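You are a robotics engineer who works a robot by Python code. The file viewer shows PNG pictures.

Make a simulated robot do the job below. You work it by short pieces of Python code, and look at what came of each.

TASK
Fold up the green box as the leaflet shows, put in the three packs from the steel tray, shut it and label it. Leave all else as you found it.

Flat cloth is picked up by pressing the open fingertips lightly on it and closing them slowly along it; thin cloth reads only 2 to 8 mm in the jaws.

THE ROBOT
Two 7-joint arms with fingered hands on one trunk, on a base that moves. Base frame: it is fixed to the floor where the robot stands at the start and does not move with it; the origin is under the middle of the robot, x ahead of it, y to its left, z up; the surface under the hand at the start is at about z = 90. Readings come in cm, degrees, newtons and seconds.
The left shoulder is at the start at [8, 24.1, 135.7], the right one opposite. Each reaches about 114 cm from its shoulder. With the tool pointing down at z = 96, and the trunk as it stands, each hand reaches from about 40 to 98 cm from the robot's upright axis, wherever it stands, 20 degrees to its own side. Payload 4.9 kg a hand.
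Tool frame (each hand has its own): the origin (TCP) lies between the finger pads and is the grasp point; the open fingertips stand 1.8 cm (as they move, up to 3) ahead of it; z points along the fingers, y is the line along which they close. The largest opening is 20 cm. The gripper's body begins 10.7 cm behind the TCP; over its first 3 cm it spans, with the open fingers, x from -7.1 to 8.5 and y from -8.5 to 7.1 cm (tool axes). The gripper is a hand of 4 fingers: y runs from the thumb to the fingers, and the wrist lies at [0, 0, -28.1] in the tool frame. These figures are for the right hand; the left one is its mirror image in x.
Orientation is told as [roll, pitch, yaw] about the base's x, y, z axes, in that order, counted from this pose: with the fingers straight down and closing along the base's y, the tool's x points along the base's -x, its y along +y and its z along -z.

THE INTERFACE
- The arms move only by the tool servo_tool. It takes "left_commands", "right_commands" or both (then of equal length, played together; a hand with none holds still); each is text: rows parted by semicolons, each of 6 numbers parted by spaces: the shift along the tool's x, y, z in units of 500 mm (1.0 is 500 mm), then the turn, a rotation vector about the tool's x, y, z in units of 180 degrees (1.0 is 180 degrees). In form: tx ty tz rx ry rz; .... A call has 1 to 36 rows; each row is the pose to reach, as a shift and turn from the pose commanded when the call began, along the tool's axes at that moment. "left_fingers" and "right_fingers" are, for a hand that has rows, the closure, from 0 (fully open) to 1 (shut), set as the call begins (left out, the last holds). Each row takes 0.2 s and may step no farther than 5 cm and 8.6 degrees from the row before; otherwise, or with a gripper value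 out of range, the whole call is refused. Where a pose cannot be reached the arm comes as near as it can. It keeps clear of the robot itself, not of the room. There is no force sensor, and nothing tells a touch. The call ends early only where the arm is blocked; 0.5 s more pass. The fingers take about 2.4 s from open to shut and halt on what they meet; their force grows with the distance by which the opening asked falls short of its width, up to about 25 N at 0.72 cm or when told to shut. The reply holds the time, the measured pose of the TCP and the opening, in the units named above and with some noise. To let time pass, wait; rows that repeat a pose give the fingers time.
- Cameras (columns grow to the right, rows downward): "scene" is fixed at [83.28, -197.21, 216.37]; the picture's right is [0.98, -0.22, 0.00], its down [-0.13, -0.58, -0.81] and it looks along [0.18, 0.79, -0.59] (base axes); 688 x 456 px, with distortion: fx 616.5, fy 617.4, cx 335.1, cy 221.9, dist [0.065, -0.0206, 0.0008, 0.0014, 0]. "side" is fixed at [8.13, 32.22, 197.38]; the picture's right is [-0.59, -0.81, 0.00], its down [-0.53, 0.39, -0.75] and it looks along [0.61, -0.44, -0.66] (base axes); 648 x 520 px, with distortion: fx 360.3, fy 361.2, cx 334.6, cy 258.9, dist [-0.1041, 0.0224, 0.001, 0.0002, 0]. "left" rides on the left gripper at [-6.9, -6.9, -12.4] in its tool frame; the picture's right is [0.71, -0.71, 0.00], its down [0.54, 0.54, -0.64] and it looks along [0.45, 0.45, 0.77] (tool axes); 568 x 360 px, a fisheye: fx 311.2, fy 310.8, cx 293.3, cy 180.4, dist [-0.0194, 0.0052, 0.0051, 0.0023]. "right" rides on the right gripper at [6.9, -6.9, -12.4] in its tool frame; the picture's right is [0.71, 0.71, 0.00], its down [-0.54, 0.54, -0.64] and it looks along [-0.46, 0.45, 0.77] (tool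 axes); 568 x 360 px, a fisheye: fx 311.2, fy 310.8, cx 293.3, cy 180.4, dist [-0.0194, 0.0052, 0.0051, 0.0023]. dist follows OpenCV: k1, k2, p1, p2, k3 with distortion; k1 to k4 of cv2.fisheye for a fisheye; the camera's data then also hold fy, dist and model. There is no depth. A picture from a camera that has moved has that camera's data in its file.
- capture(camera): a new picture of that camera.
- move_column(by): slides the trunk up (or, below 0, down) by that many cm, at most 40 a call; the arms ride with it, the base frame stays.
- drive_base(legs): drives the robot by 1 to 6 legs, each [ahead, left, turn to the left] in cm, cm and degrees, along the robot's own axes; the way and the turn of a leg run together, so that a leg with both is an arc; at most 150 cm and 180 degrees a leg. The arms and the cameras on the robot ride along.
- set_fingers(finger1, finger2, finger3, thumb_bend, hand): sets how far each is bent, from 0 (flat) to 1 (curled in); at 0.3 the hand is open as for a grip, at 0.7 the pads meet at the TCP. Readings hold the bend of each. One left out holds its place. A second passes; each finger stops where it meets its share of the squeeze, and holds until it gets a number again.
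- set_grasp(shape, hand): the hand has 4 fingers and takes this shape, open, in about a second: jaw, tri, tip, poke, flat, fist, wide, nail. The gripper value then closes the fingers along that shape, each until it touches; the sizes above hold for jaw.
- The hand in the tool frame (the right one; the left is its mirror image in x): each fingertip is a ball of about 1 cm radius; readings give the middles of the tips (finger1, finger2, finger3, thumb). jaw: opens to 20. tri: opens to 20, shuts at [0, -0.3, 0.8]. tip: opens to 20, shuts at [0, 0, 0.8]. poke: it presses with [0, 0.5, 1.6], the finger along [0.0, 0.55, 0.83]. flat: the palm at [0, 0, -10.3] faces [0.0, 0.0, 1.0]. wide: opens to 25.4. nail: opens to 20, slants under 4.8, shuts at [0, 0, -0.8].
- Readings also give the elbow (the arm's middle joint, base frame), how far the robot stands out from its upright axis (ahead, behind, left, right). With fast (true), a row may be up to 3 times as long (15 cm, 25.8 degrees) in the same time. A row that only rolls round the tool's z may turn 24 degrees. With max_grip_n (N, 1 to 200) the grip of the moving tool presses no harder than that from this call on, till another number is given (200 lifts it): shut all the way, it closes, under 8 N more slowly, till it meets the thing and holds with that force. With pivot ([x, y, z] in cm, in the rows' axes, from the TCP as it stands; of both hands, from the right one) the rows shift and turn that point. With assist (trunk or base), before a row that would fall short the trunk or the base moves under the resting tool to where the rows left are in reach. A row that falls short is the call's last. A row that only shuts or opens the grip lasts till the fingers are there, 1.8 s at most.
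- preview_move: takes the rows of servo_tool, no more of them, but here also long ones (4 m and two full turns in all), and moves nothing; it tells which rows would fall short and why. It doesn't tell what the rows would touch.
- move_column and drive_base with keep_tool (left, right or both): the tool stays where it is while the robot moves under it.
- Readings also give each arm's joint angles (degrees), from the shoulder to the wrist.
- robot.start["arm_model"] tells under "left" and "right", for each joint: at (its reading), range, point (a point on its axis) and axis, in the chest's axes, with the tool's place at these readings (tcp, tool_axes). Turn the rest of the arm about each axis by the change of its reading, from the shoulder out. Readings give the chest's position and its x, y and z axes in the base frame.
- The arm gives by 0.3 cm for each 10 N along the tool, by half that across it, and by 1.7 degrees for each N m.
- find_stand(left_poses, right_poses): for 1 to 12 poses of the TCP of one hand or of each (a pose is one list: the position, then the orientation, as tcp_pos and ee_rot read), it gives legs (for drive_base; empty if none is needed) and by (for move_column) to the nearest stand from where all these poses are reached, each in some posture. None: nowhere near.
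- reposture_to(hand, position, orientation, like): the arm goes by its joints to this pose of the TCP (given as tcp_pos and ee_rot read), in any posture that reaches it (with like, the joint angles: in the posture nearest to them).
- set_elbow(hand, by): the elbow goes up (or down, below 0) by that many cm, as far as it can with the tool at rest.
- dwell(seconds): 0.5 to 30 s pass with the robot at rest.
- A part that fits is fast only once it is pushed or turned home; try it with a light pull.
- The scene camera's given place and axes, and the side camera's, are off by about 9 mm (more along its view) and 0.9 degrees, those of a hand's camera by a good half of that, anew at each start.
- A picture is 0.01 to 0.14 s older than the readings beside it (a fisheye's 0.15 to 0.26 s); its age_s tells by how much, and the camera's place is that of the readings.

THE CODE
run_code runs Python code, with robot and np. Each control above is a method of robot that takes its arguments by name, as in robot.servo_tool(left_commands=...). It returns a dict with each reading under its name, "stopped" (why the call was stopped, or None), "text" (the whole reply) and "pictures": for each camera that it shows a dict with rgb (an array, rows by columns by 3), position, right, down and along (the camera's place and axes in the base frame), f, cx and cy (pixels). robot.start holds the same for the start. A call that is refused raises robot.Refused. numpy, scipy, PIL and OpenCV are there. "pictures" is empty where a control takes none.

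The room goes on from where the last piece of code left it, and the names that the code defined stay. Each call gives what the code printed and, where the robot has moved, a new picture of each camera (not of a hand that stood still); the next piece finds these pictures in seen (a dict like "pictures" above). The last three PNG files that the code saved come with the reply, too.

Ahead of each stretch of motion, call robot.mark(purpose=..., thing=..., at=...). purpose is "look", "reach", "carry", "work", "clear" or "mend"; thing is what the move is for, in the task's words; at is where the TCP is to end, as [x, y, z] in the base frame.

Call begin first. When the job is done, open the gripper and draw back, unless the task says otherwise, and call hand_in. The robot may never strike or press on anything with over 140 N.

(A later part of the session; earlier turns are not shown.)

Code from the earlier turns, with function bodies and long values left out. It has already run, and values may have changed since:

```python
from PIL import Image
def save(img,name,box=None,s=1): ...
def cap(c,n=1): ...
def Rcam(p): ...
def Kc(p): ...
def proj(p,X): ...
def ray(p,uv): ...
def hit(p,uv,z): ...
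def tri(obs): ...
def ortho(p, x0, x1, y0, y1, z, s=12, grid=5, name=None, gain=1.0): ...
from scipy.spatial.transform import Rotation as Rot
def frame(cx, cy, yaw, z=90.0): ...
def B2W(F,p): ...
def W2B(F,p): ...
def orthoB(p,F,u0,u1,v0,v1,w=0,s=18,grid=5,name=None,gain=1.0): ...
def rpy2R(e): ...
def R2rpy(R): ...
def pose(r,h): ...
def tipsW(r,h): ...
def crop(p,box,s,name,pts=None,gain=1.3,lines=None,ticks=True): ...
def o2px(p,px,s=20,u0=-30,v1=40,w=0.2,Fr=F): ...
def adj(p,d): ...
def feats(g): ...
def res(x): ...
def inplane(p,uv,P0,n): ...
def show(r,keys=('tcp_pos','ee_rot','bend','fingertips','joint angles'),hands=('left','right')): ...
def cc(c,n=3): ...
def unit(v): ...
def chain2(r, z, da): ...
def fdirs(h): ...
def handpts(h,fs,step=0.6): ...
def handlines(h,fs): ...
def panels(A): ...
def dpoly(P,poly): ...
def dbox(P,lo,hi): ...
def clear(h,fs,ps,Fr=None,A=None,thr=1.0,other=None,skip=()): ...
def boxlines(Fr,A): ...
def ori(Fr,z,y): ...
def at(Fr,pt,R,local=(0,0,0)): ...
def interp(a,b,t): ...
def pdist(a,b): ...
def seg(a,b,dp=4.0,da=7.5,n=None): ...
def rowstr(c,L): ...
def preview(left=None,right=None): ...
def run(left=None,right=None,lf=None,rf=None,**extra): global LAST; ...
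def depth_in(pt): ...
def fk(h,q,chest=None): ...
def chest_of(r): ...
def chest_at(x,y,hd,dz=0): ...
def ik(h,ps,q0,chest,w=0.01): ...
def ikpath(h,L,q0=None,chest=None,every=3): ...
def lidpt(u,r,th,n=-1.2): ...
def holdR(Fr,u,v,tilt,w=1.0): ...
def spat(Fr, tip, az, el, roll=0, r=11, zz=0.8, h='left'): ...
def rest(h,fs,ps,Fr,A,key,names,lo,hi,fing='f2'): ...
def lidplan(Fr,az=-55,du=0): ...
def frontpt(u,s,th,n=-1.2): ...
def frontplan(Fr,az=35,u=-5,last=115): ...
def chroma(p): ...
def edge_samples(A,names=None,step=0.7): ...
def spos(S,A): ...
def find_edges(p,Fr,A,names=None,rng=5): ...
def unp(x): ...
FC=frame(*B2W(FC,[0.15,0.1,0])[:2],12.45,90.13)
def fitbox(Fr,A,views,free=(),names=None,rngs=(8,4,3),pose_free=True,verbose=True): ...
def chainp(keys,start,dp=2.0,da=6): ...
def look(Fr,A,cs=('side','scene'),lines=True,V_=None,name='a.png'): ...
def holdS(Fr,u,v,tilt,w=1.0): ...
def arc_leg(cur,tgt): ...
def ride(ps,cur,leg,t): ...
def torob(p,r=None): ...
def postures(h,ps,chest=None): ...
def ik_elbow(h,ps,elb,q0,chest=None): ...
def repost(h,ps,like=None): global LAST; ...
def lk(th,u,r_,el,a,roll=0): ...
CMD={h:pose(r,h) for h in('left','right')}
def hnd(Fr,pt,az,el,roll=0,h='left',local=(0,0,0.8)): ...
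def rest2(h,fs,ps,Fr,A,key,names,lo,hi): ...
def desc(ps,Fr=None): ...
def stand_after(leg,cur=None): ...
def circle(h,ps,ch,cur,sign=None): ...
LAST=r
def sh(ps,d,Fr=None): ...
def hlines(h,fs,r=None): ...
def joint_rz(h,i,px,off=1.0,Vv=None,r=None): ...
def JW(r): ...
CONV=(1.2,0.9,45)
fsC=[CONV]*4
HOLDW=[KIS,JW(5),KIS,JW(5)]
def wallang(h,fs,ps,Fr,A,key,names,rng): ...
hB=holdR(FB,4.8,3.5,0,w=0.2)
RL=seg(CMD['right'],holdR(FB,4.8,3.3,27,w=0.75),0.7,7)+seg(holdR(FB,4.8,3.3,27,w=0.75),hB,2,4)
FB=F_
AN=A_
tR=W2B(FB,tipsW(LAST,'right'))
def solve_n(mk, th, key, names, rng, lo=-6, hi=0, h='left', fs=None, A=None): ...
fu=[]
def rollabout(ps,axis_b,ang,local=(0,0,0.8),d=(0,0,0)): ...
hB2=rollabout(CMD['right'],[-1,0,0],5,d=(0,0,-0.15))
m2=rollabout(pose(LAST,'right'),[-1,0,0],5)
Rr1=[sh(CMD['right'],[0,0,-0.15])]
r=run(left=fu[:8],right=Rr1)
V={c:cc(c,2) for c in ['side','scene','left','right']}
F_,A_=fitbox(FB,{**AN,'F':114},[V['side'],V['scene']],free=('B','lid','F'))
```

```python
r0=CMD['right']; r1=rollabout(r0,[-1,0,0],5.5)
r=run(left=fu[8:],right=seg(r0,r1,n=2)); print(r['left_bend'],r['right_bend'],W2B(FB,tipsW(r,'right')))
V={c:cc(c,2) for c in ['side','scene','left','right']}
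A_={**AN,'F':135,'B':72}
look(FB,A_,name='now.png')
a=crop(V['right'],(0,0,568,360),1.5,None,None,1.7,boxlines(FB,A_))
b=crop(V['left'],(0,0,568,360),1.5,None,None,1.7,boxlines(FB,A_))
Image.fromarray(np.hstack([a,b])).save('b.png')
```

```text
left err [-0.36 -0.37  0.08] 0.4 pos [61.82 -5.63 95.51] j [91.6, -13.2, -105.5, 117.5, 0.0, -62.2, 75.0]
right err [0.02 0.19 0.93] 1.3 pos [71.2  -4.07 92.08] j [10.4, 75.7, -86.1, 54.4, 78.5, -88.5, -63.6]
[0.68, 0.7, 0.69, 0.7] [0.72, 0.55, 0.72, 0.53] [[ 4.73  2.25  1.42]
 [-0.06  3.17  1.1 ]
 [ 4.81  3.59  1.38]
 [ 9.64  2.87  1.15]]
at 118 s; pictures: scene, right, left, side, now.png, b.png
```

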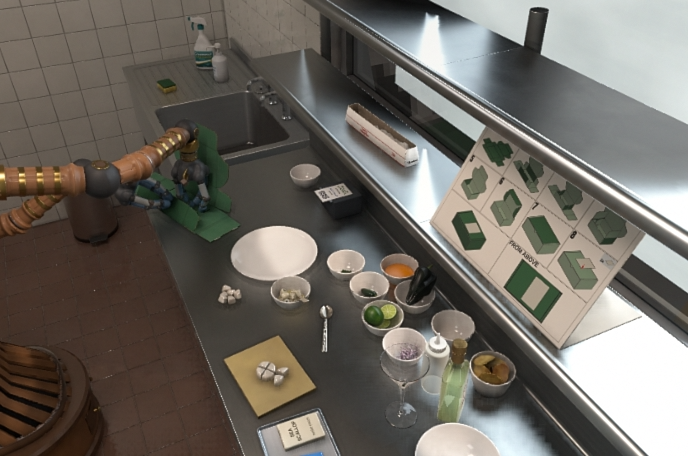

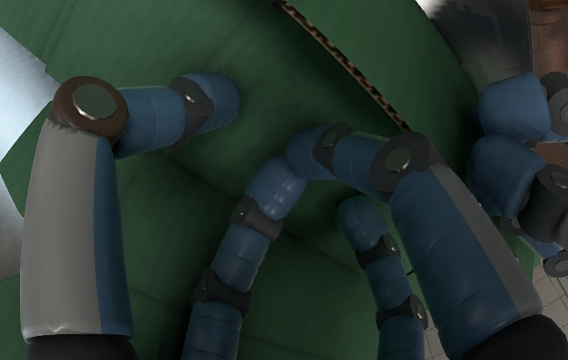

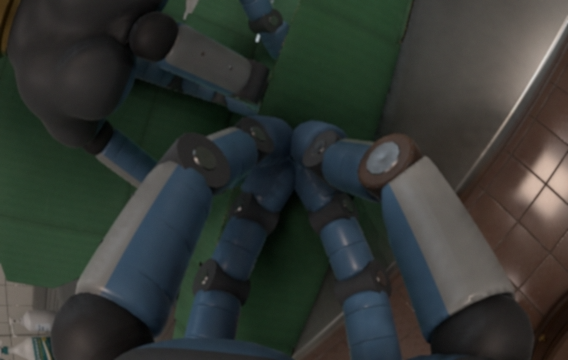

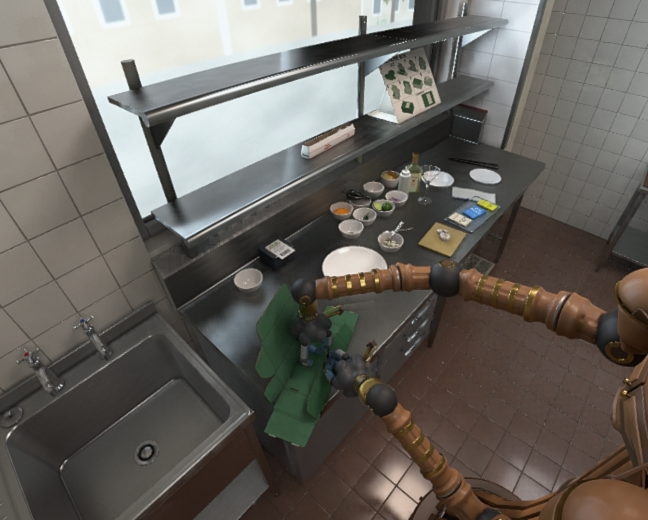

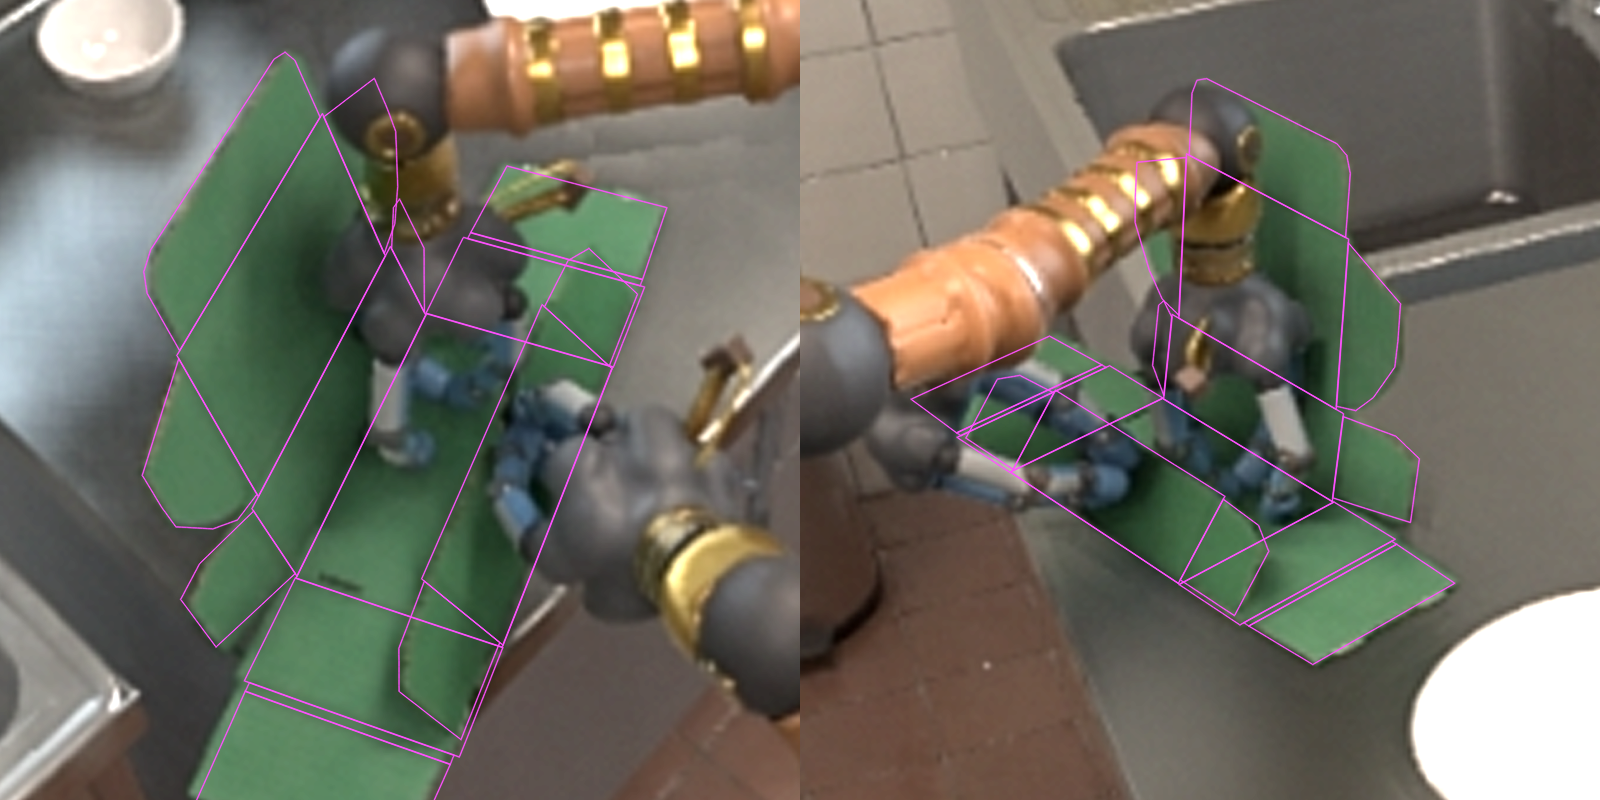

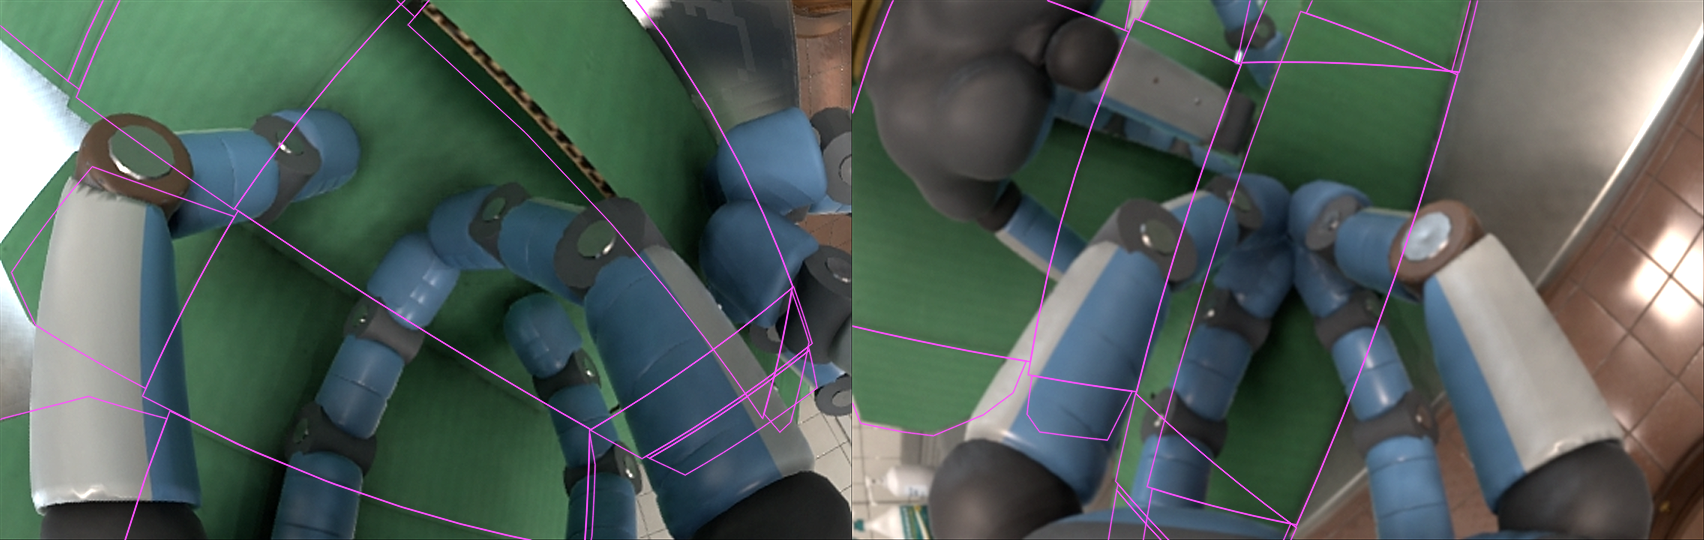

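```python
def fit2(A,free,cs=('side','scene'),Fr=None,**k):
    return fitbox(Fr or FB,A,[V[c] for c in cs],free=free,**k)
F_,A_=fit2({**AN,'F':130,'B':72},('B','lid','F'),rngs=(4,3,2))
r=robot.dwell(seconds=6); LAST=r
print(pose(r,'left')[0]-CMD['left'][0],pose(r,'right')[0]-CMD['right'][0])
V={c:cc(c,2) for c in ['side','scene','left','right']}
F_,A_=fit2(A_,('B','lid','F'),Fr=F_,rngs=(4,3,2))
look(F_,A_,name='now.png')
```

```text
fit [221, 201] med 0.28 [66.42 -1.56 33.65] {'B': np.float64(73.3), 'lid': np.float64(4.1), 'F': np.float64(124.2)}
[ 0.   -0.23  0.04] [0.24 0.05 1.01]
fit [222, 215] med 0.31 [66.41 -1.53 33.64] {'B': np.float64(71.7), 'lid': np.float64(5.1), 'F': np.float64(125.9)}
at 124 s; pictures: scene, side, now.png
```

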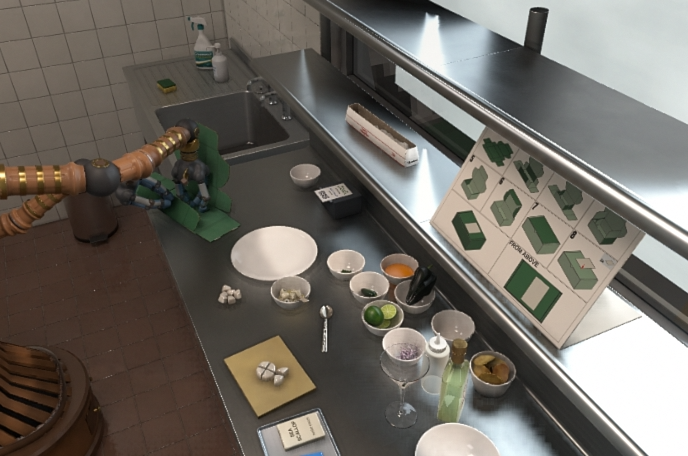

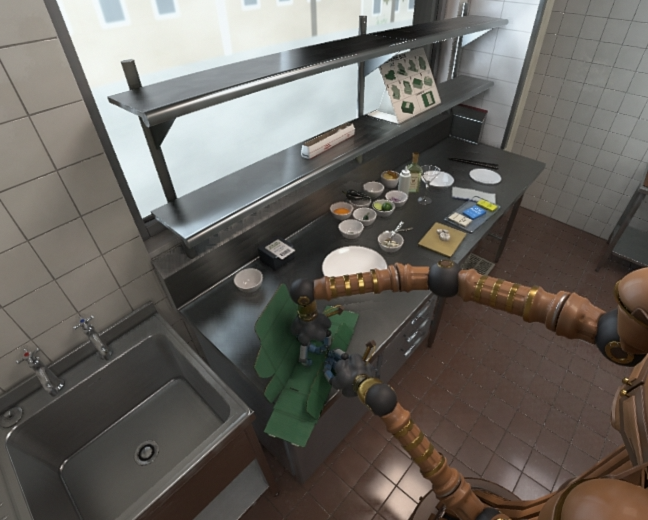

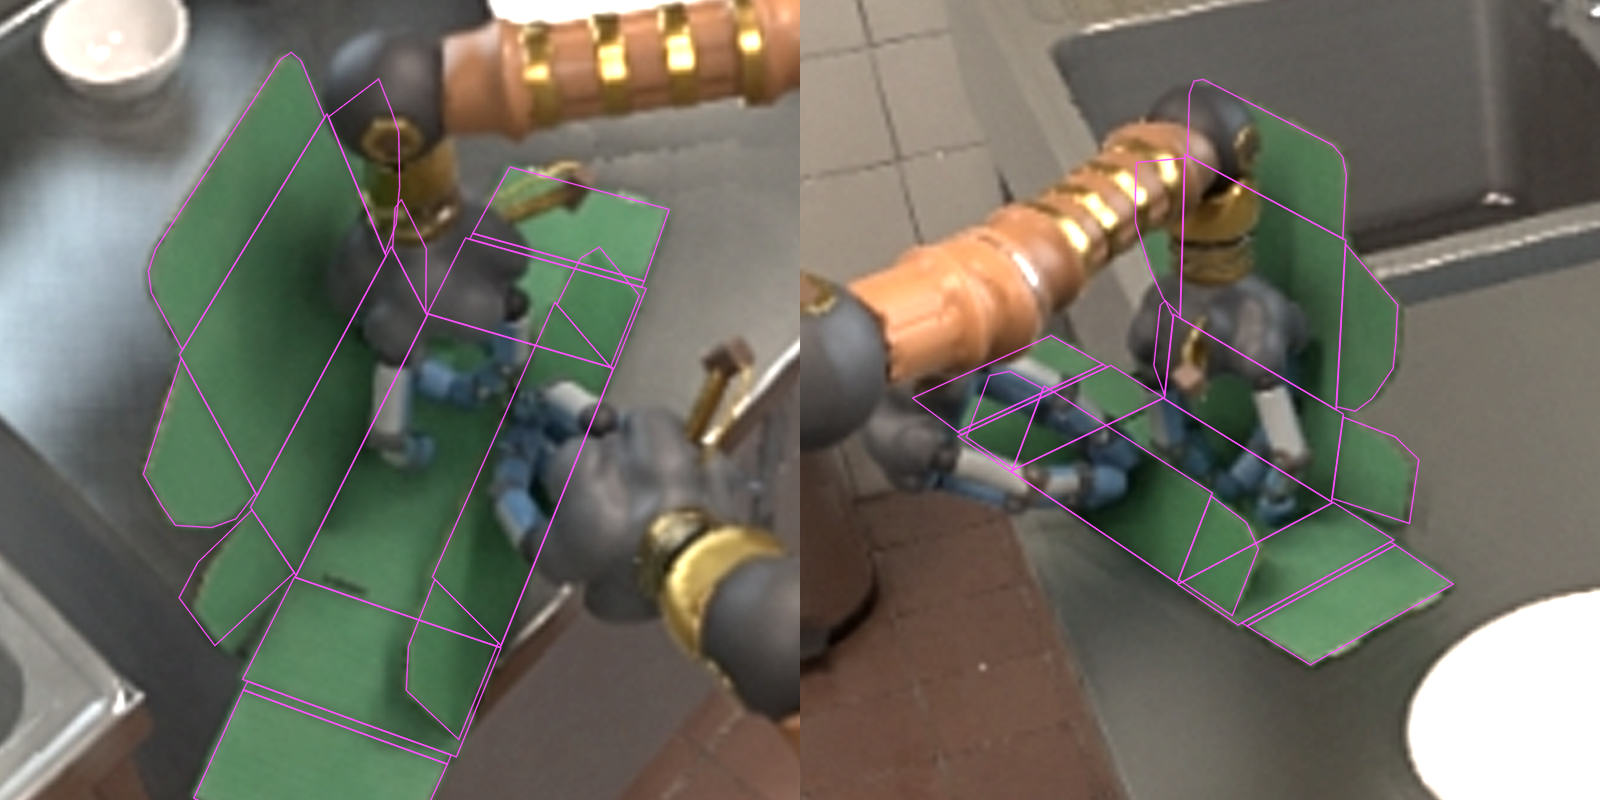

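```python
FB=F_; AN=A_
ks=[hnd(FB,[0,-10.5,6.2],46,25),hnd(FB,[-5,-16,7],38,22),hnd(FB,[-16,-16,10],20,22),hnd(FB,[-23,-8,9],6,24)]
LL=seg(CMD['left'],ks[0],1.6,6)+chainp(ks[1:],ks[0],3.2,6)
for ps in LL[3:]:
    for F in(60,85):
        c_=clear('left',fsC,ps,FB,{**AN,'F':F},0.8)
        if c_: print(F,desc(ps),c_)
t=preview(left=LL); print(t)
if t.startswith('every'):
    robot.mark(purpose="reach",thing="left ears of green box",at=[float(x) for x in ks[-1][0]])
    r=run(left=LL)
    V={c:cc(c,2) for c in ['side','scene','left','right']}
    for F0_ in (60,75,90):
        F_,A_=fit2({**AN,'F':F0_},('B','lid','F'),rngs=(6,3,2))
    look(F_,A_,name='now.png')
```

```text
60 tip [ -0.  -10.5   6.2] az 46 el 25 y [-0.72  0.69 -0.  ] {'F': (-0.56, 'f3d')}
85 tip [ -0.  -10.5   6.2] az 46 el 25 y [-0.72  0.69 -0.  ] {'F': (0.67, 'f1m')}
60 tip [ -1.7 -12.3   6.5] az 43 el 24 y [-0.69  0.73 -0.  ] {'F': (-0.45, 'f1d')}
every row is in reach
left fingertips at the last pose, as now bent (base frame): [[47.5, 12.5, 100.4], [47.8, 13.7, 99.3], [46.7, 13.3, 98.2], [46.2, 12.3, 99.3]]
left err [ 0.16 -0.08  0.04] 0.5 pos [46.7  13.67 99.67] j [85.8, 60.9, -103.2, 112.8, 111.0, -42.5, 29.6]
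fit [202, 183] med 0.29 [66.4  -1.6  33.85] {'B': np.float64(71.9), 'lid': np.float64(5.3), 'F': np.float64(77.4)}
fit [202, 183] med 0.29 [66.4  -1.6  33.86] {'B': np.float64(71.9), 'lid': np.float64(5.2), 'F': np.float64(77.4)}
fit [202, 183] med 0.29 [66.4  -1.6  33.86] {'B': np.float64(71.9), 'lid': np.float64(5.3), 'F': np.float64(77.4)}
at 128 s; pictures: scene, left, side, now.png
```

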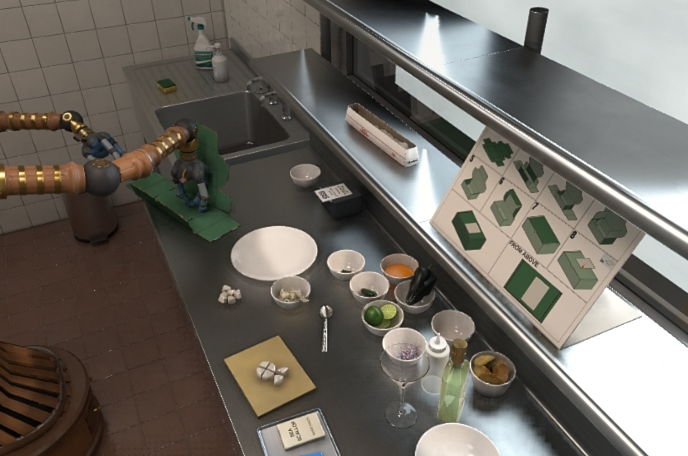

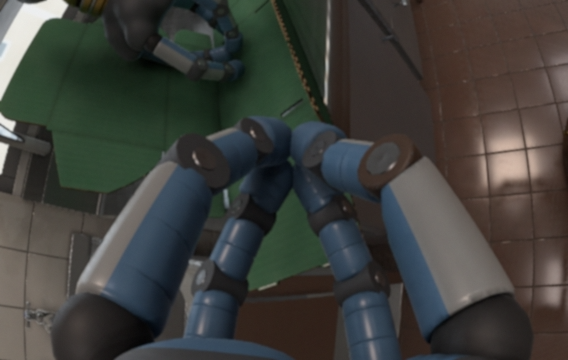

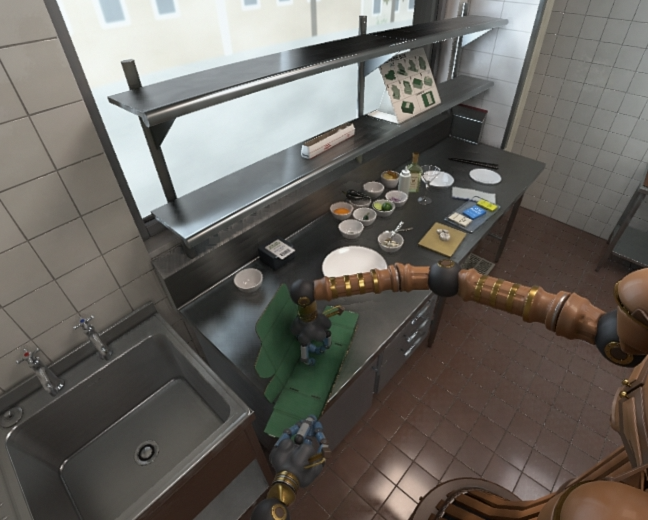

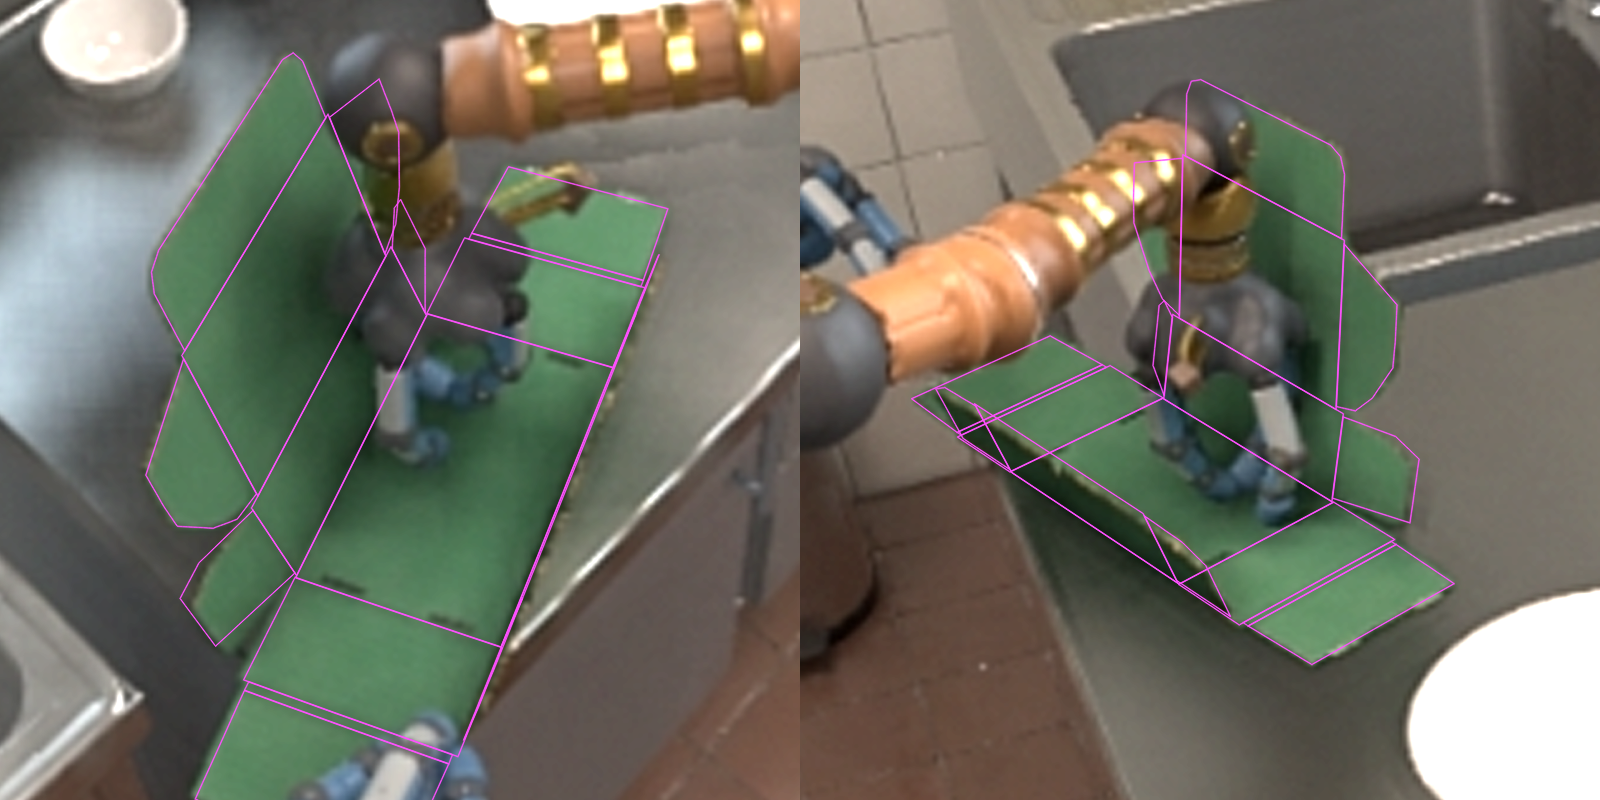

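```python
F_,A_=fit2({**A_,'B':76,'lid':0},('B','lid','F','eBL','eBR','eFL','eFR','dL','dR'),Fr=F_,rngs=(3,2))
FB=F_; AN={k:float(v) for k,v in A_.items()}
look(FB,AN,name='now.png')
def TWO(r): return [CONV,JW(r),CONV,JW(r)]
def earang(h,fs,ps,side,A=None):
    A=A or AN
    return [wallang(h,fs,ps,FB,A,'e'+k+side,['e'+k+side],range(178,-40,-1)) for k in 'FB']
WD=(12.3,0.2,-14)
fsO=[CONV,WD,CONV,WD]
P0=hnd(FB,[-23,1.3,8.0],0,25); P1=hnd(FB,[-14.3,1.2,4.0],0,25)
for ps in seg(CMD['left'],P0,3,6)+seg(P0,P1,2): print(desc(ps)[:40],clear('left',fsO,ps,FB,AN,1.0))
noe=('eFL','eBL')
for r_ in(10,8,6,4.5,3.2): print(r_,earang('left',TWO(r_),P1,'L'),clear('left',TWO(r_),P1,FB,AN,1.0,skip=noe))
for u,v,w,el,r_ in[(-13,.6,4.1,28,3.2),(-11.5,0,4.2,31,3.2),(-10,0,4.2,34,3.2),(-8.5,0,4.2,37,3.2),(-7,0,4.2,40,3.2),(-6.3,0,4.2,42,3.2),(-7,0,4.2,45,4),(-7,0,4.2,50,4.5)]:
    ps=hnd(FB,[u,v,w],0,el); print(u,el,r_,earang('left',TWO(r_),ps,'L'),clear('left',TWO(r_),ps,FB,AN,1.0,skip=noe,other=('right',HOLDW,pose(LAST,'right'))))
```

```text
fit [205, 181] med 0.27 [66.41 -1.55 33.75] {'B': np.float64(70.3), 'lid': np.float64(7.6), 'F': np.float64(76.9), 'eBL': np.float64(-12.2), 'eBR': np.float64(-13.3), 'eFL': np.float64(-1.0), 'eFR': np.float64(5.4), 'dL': np.float64(1.6), 'dR': np.float64(-0.3)}
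tip [-23.   -5.6   8.7] az 4 el 24 y [-0 {}
tip [-23.   -3.3   8.5] az 3 el 24 y [-0 {}
tip [-23.   -1.    8.2] az 1 el 25 y [-0 {}
tip [-23.    1.3   8. ] az 0 el 25 y [-0 {}
tip [-21.3   1.3   7.2] az -0 el 25 y [0 {}
tip [-19.5   1.3   6.4] az -0 el 25 y [0 {}
tip [-17.8   1.2   5.6] az -0 el 25 y [0 {}
tip [-16.    1.2   4.8] az -0 el 25 y [0 {}
tip [-14.3   1.2   4. ] az -0 el 25 y [0 {'eFL': (0.46, 'f3m'), 'oL': (0.82, 'f2m'), 'sL': (0.83, 'f2m'), 'iL': (0.78, 'f2p')}
10 [(8, 'eFL', 'f3m', array([-17.3,  -8.7,   5.4])), (73, 'eBL', 'f0d', array([-13.7,   1.2,   5. ]))] {'oL': (0.82, 'f2m'), 'sL': (0.83, 'f2m'), 'iL': (0.78, 'f2p')}
8 [(40, 'eFL', 'f3d', array([-14.3,  -6.8,   4. ])), (73, 'eBL', 'f0d', array([-13.7,   1.2,   5. ]))] {'oL': (0.82, 'f2m'), 'sL': (0.83, 'f2m'), 'iL': (0.78, 'f2p')}
6 [(59, 'eFL', 'f3d', array([-14.3,  -4.8,   4. ])), (73, 'eBL', 'f0d', array([-13.7,   1.2,   5. ]))] {'oL': (0.82, 'f2m'), 'sL': (0.83, 'f2m'), 'iL': (0.78, 'f2p')}
4.5 [(67, 'eFL', 'f3d', array([-14.3,  -3.3,   4. ])), (73, 'eBL', 'f0d', array([-13.7,   1.2,   5. ]))] {'oL': (0.82, 'f2m'), 'sL': (0.83, 'f2m'), 'iL': (0.78, 'f2p')}
3.2 [(71, 'eFL', 'f3d', array([-14.3,  -2. ,   4. ])), (73, 'eBL', 'f0d', array([-13.7,   1.2,   5. ]))] {'oL': (0.82, 'f2m'), 'sL': (0.83, 'f2m'), 'iL': (0.78, 'f2p')}
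-13 28 3.2 [(82, 'eFL', 'f3d', array([-13. ,  -2.6,   4.1])), (80, 'eBL', 'f1d', array([-13. ,   3.8,   4.1]))] {}
-11.5 31 3.2 [(98, 'eFL', 'f3d', array([-11.5,  -3.2,   4.2])), (98, 'eBL', 'f1d', array([-11.5,   3.2,   4.2]))] {}
-10 34 3.2 [(116, 'eFL', 'f3d', array([-10. ,  -3.2,   4.2])), (114, 'eBL', 'f1d', array([-10. ,   3.2,   4.2]))] {}
-8.5 37 3.2 [(131, 'eFL', 'f3d', array([-8.5, -3.2,  4.2])), (128, 'eBL', 'f1d', array([-8.5,  3.2,  4.2]))] {'hand': (3.57, 'f0d')}
-7 40 3.2 [(141, 'eFL', 'f3d', array([-7. , -3.2,  4.2])), (139, 'eBL', 'f1d', array([-7. ,  3.2,  4.2]))] {'F': (0.71, 'f3p'), 'hand': (2.36, 'f0d')}
-6.3 42 3.2 [(145, 'eFL', 'f3d', array([-6.3, -3.2,  4.2])), (143, 'eBL', 'f1d', array([-6.3,  3.2,  4.2]))] {'F': (0.75, 'f3p'), 'hand': (1.88, 'f0d')}
-7 45 4 [(147, 'eFL', 'f3d', array([-7. , -4. ,  4.2])), (144, 'eBL', 'f1d', array([-7. ,  4. ,  4.2]))] {'F': (0.43, 'f3p'), 'hand': (2.22, 'f0d')}
-7 50 4.5 [(154, 'eFL', 'f3m', array([-9.8, -7. ,  7.5])), (148, 'eBL', 'f1d', array([-7. ,  4.5,  4.2]))] {'F': (0.52, 'f3m'), 'lid': (0.89, 'f1p'), 'dL': (0.79, 'f1p'), 'hand': (2.05, 'f0m')}
at 128 s; pictures: now.png
```

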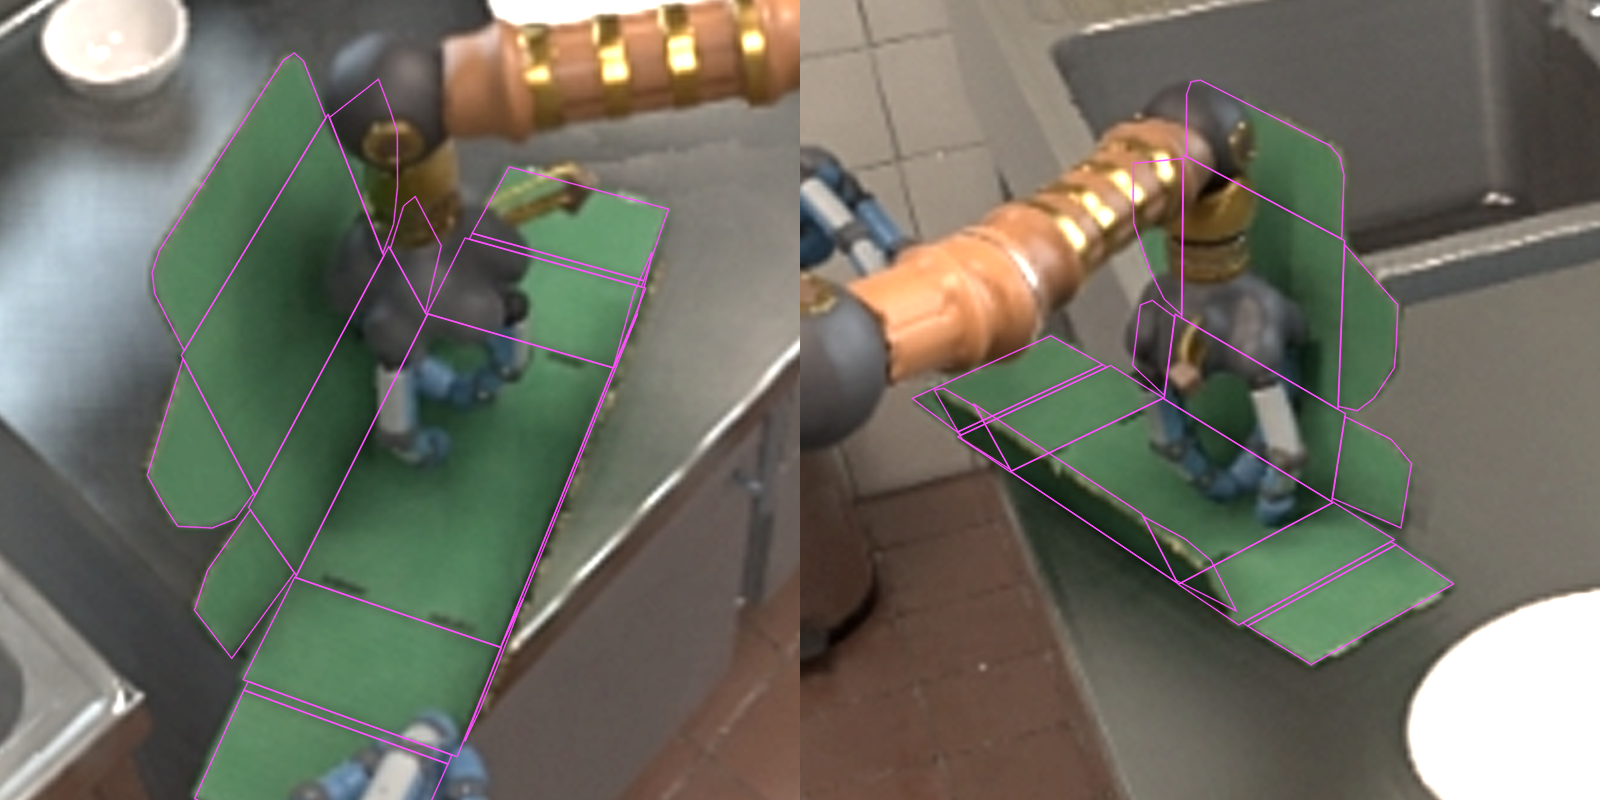

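```python
P0=hnd(FB,[-21.5,0,7.4],0,25); P1=hnd(FB,[-14.3,0.3,4.0],0,25)
LL=seg(CMD['left'],P0,2.2,6)+seg(P0,P1,2)
for ps in LL:
    c_=clear('left',fsO,ps,FB,AN,0.9)
    if c_: print(desc(ps)[:40],c_)
EP=[hnd(FB,[u,v,w],0,el) for u,v,w,el in[(-13,.1,4.1,28),(-11.7,0,4.2,31),(-10.4,0,4.2,34),(-9.1,0,4.2,38),(-7.9,0,4.2,42),(-6.8,0,4.2,45)]]
t=preview(left=LL+EP); print(t)
if t.startswith('every'):
    robot.mark(purpose="reach",thing="left ears of green box",at=[float(x) for x in P1[0]])
    r=robot.set_fingers(finger2=0.25,thumb_bend=0.25,hand='left'); print(r['left_bend'])
    r=run(left=LL); print(r['left_bend'],r['left_fingertips'],W2B(FB,tipsW(r,'left')))
    V={c:cc(c,1) for c in ['side','scene','left','right']}
    look(FB,AN,name='now.png')
```

```text
tip [-14.3   0.3   4. ] az -0 el 25 y [0 {'eBL': (0.46, 'f1m'), 'oL': (0.82, 'f2m'), 'sL': (0.83, 'f2m'), 'iL': (0.78, 'f2p')}
every row is in reach
left fingertips at the last pose, as now bent (base frame): [[63.2, 3.1, 95.3], [63.6, 4.6, 94.5], [62.2, 4.6, 93.4], [61.7, 3.2, 94.4]]
[0.7, 0.41, 0.7, 0.31]
left err [ 0.06 -0.07 -0.1 ] 0.3 pos [58.37 11.04 94.54] j [65.1, 57.0, -94.7, 91.4, 115.4, -46.9, 20.1]
[0.7, 0.25, 0.7, 0.27] [[-1.04, 0.0, 0.93], [-0.03, 11.84, 0.46], [1.01, 0.04, 0.8], [0.06, -12.41, 0.25]] [[-13.65   0.31   4.8 ]
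 [-14.51  12.15   4.08]
 [-14.63   0.35   2.99]
 [-14.72 -12.1    4.07]]
at 132 s; pictures: scene, left, side, now.png
```

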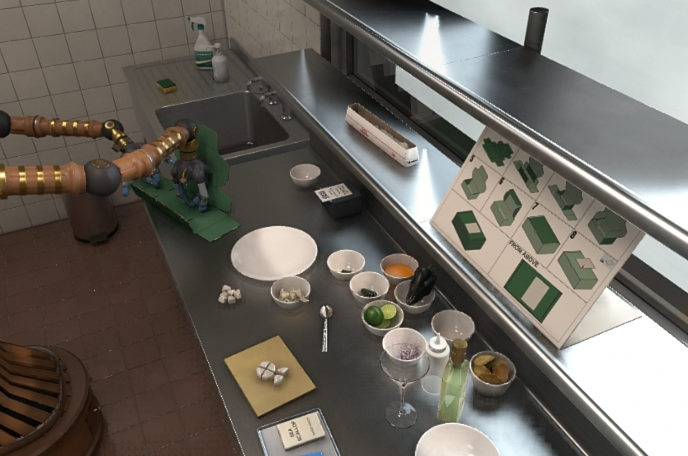

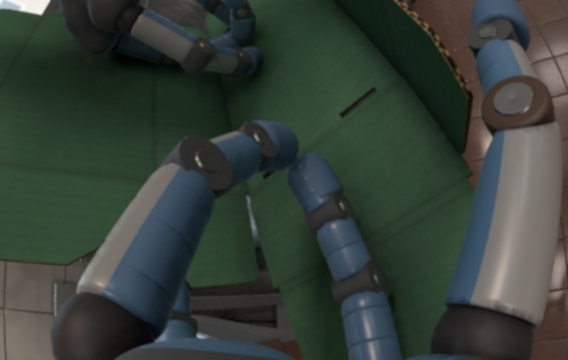

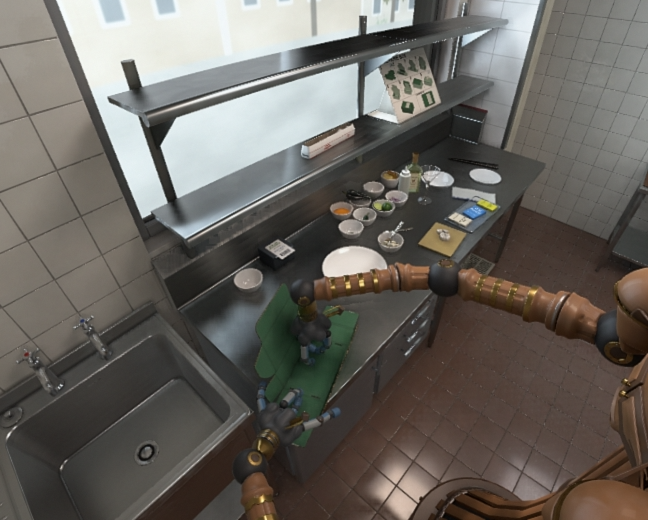

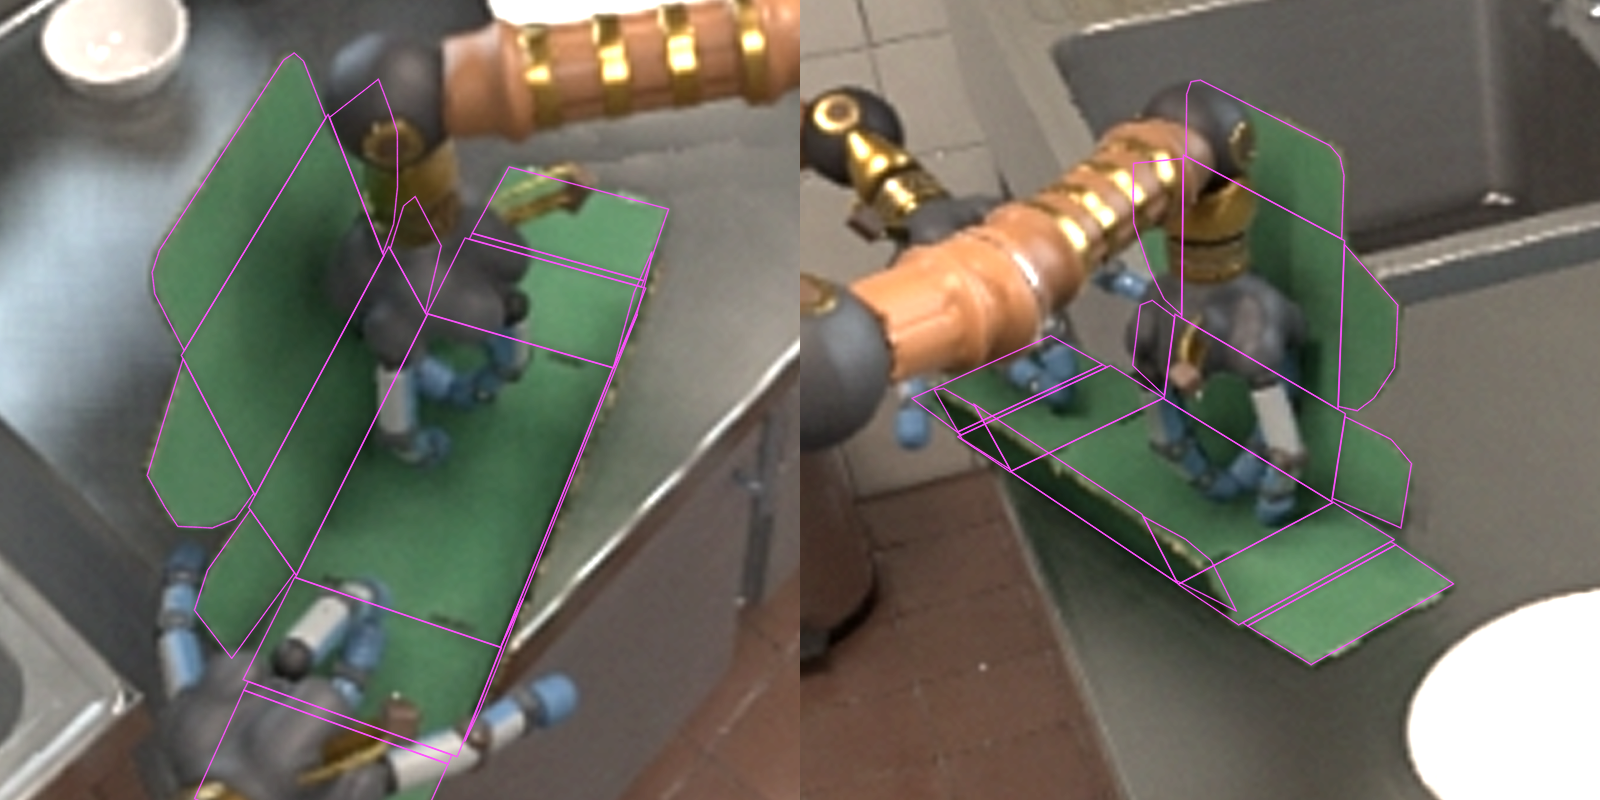

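```python
robot.mark(purpose="work",thing="fold left ears in",at=[float(x) for x in EP[-1][0]])
r=robot.set_fingers(finger2=0.585,thumb_bend=0.585,hand='left'); LAST=r; print(r['left_bend'],r['left_fingertips'])
V={c:cc(c,1) for c in ['side','scene','left','right']}
look(FB,{**AN,'eFL':65,'eBL':65},name='now.png')
```

```text
[0.7, 0.38, 0.7, 0.55] [[-1.04, 0.0, 0.93], [0.03, 8.8, 1.28], [1.01, 0.04, 0.8], [0.0, -6.17, 1.41]]
at 134 s; pictures: scene, left, side, now.png
```

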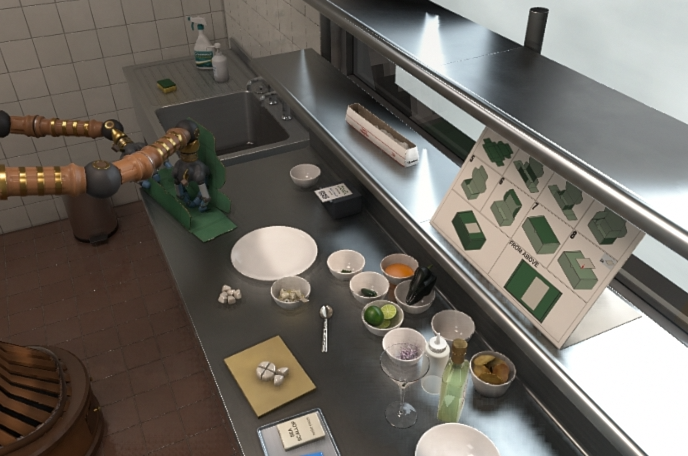

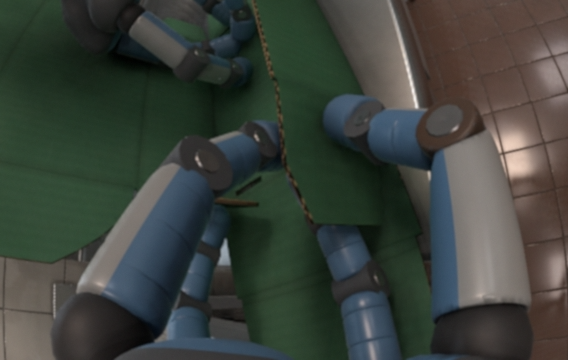

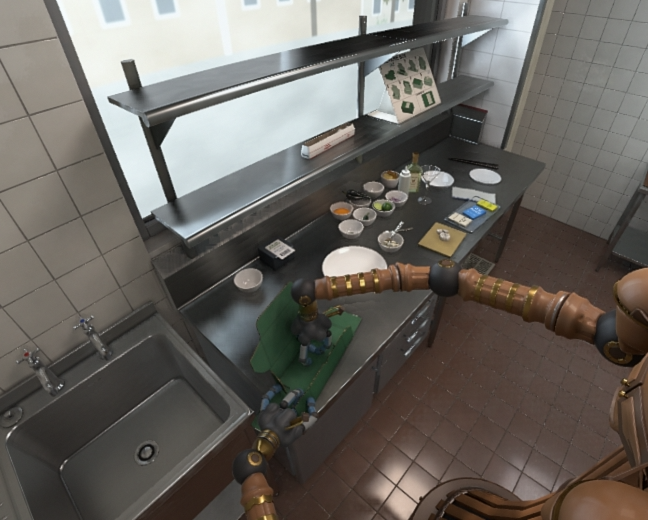

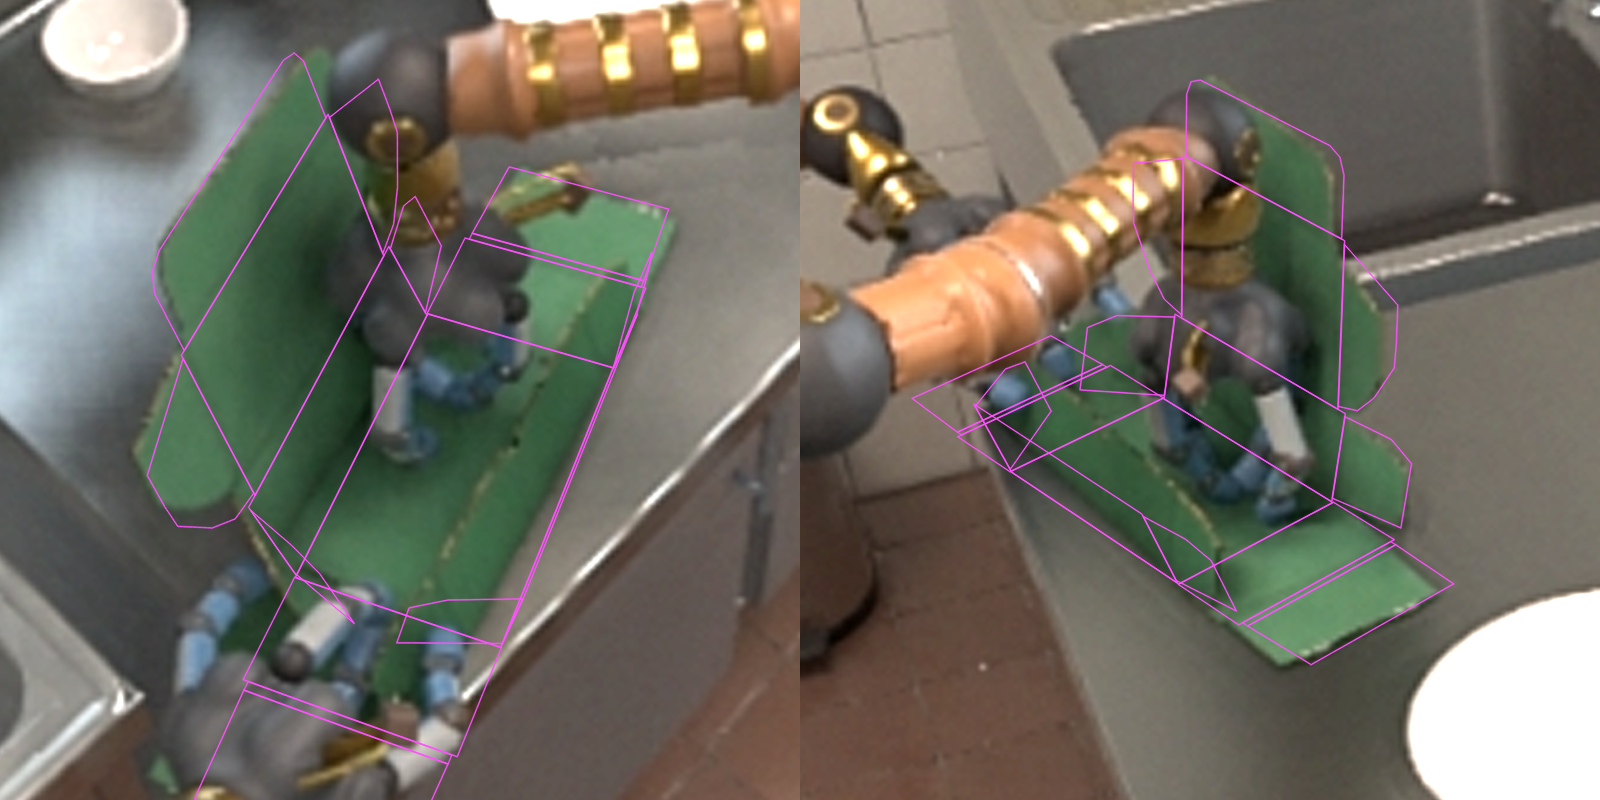

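```python
rr=robot.capture(camera='left'); print({k:v for k,v in rr.items() if k not in('pictures','text')}); print(rr['text'])
V={c:cc(c,3) for c in ['side','scene','left','right']}
Ft=frame(66.8,-0.8,26.5,90.3)
F_,A_=fit2({**AN,'F':108,'eFL':5,'eBL':50},('B','lid','F','eFL','eBL'),Fr=Ft,rngs=(6,4,3,2))
look(F_,A_,name='now.png')
a=crop(V['right'],(0,0,568,360),1.5,None,None,1.7,boxlines(F_,A_))
b=crop(V['left'],(0,0,568,360),1.5,None,None,1.7,boxlines(F_,A_))
Image.fromarray(np.hstack([a,b])).save('b.png')
```

```text
{'stopped': None, 'taken': ''}
taken
fit [214, 222] med 0.25 [67.51 -0.37 26.7 ] {'B': np.float64(76.0), 'lid': np.float64(6.6), 'F': np.float64(142.1), 'eFL': np.float64(-7.3), 'eBL': np.float64(84.5)}
at 134 s; pictures: now.png, b.png
```

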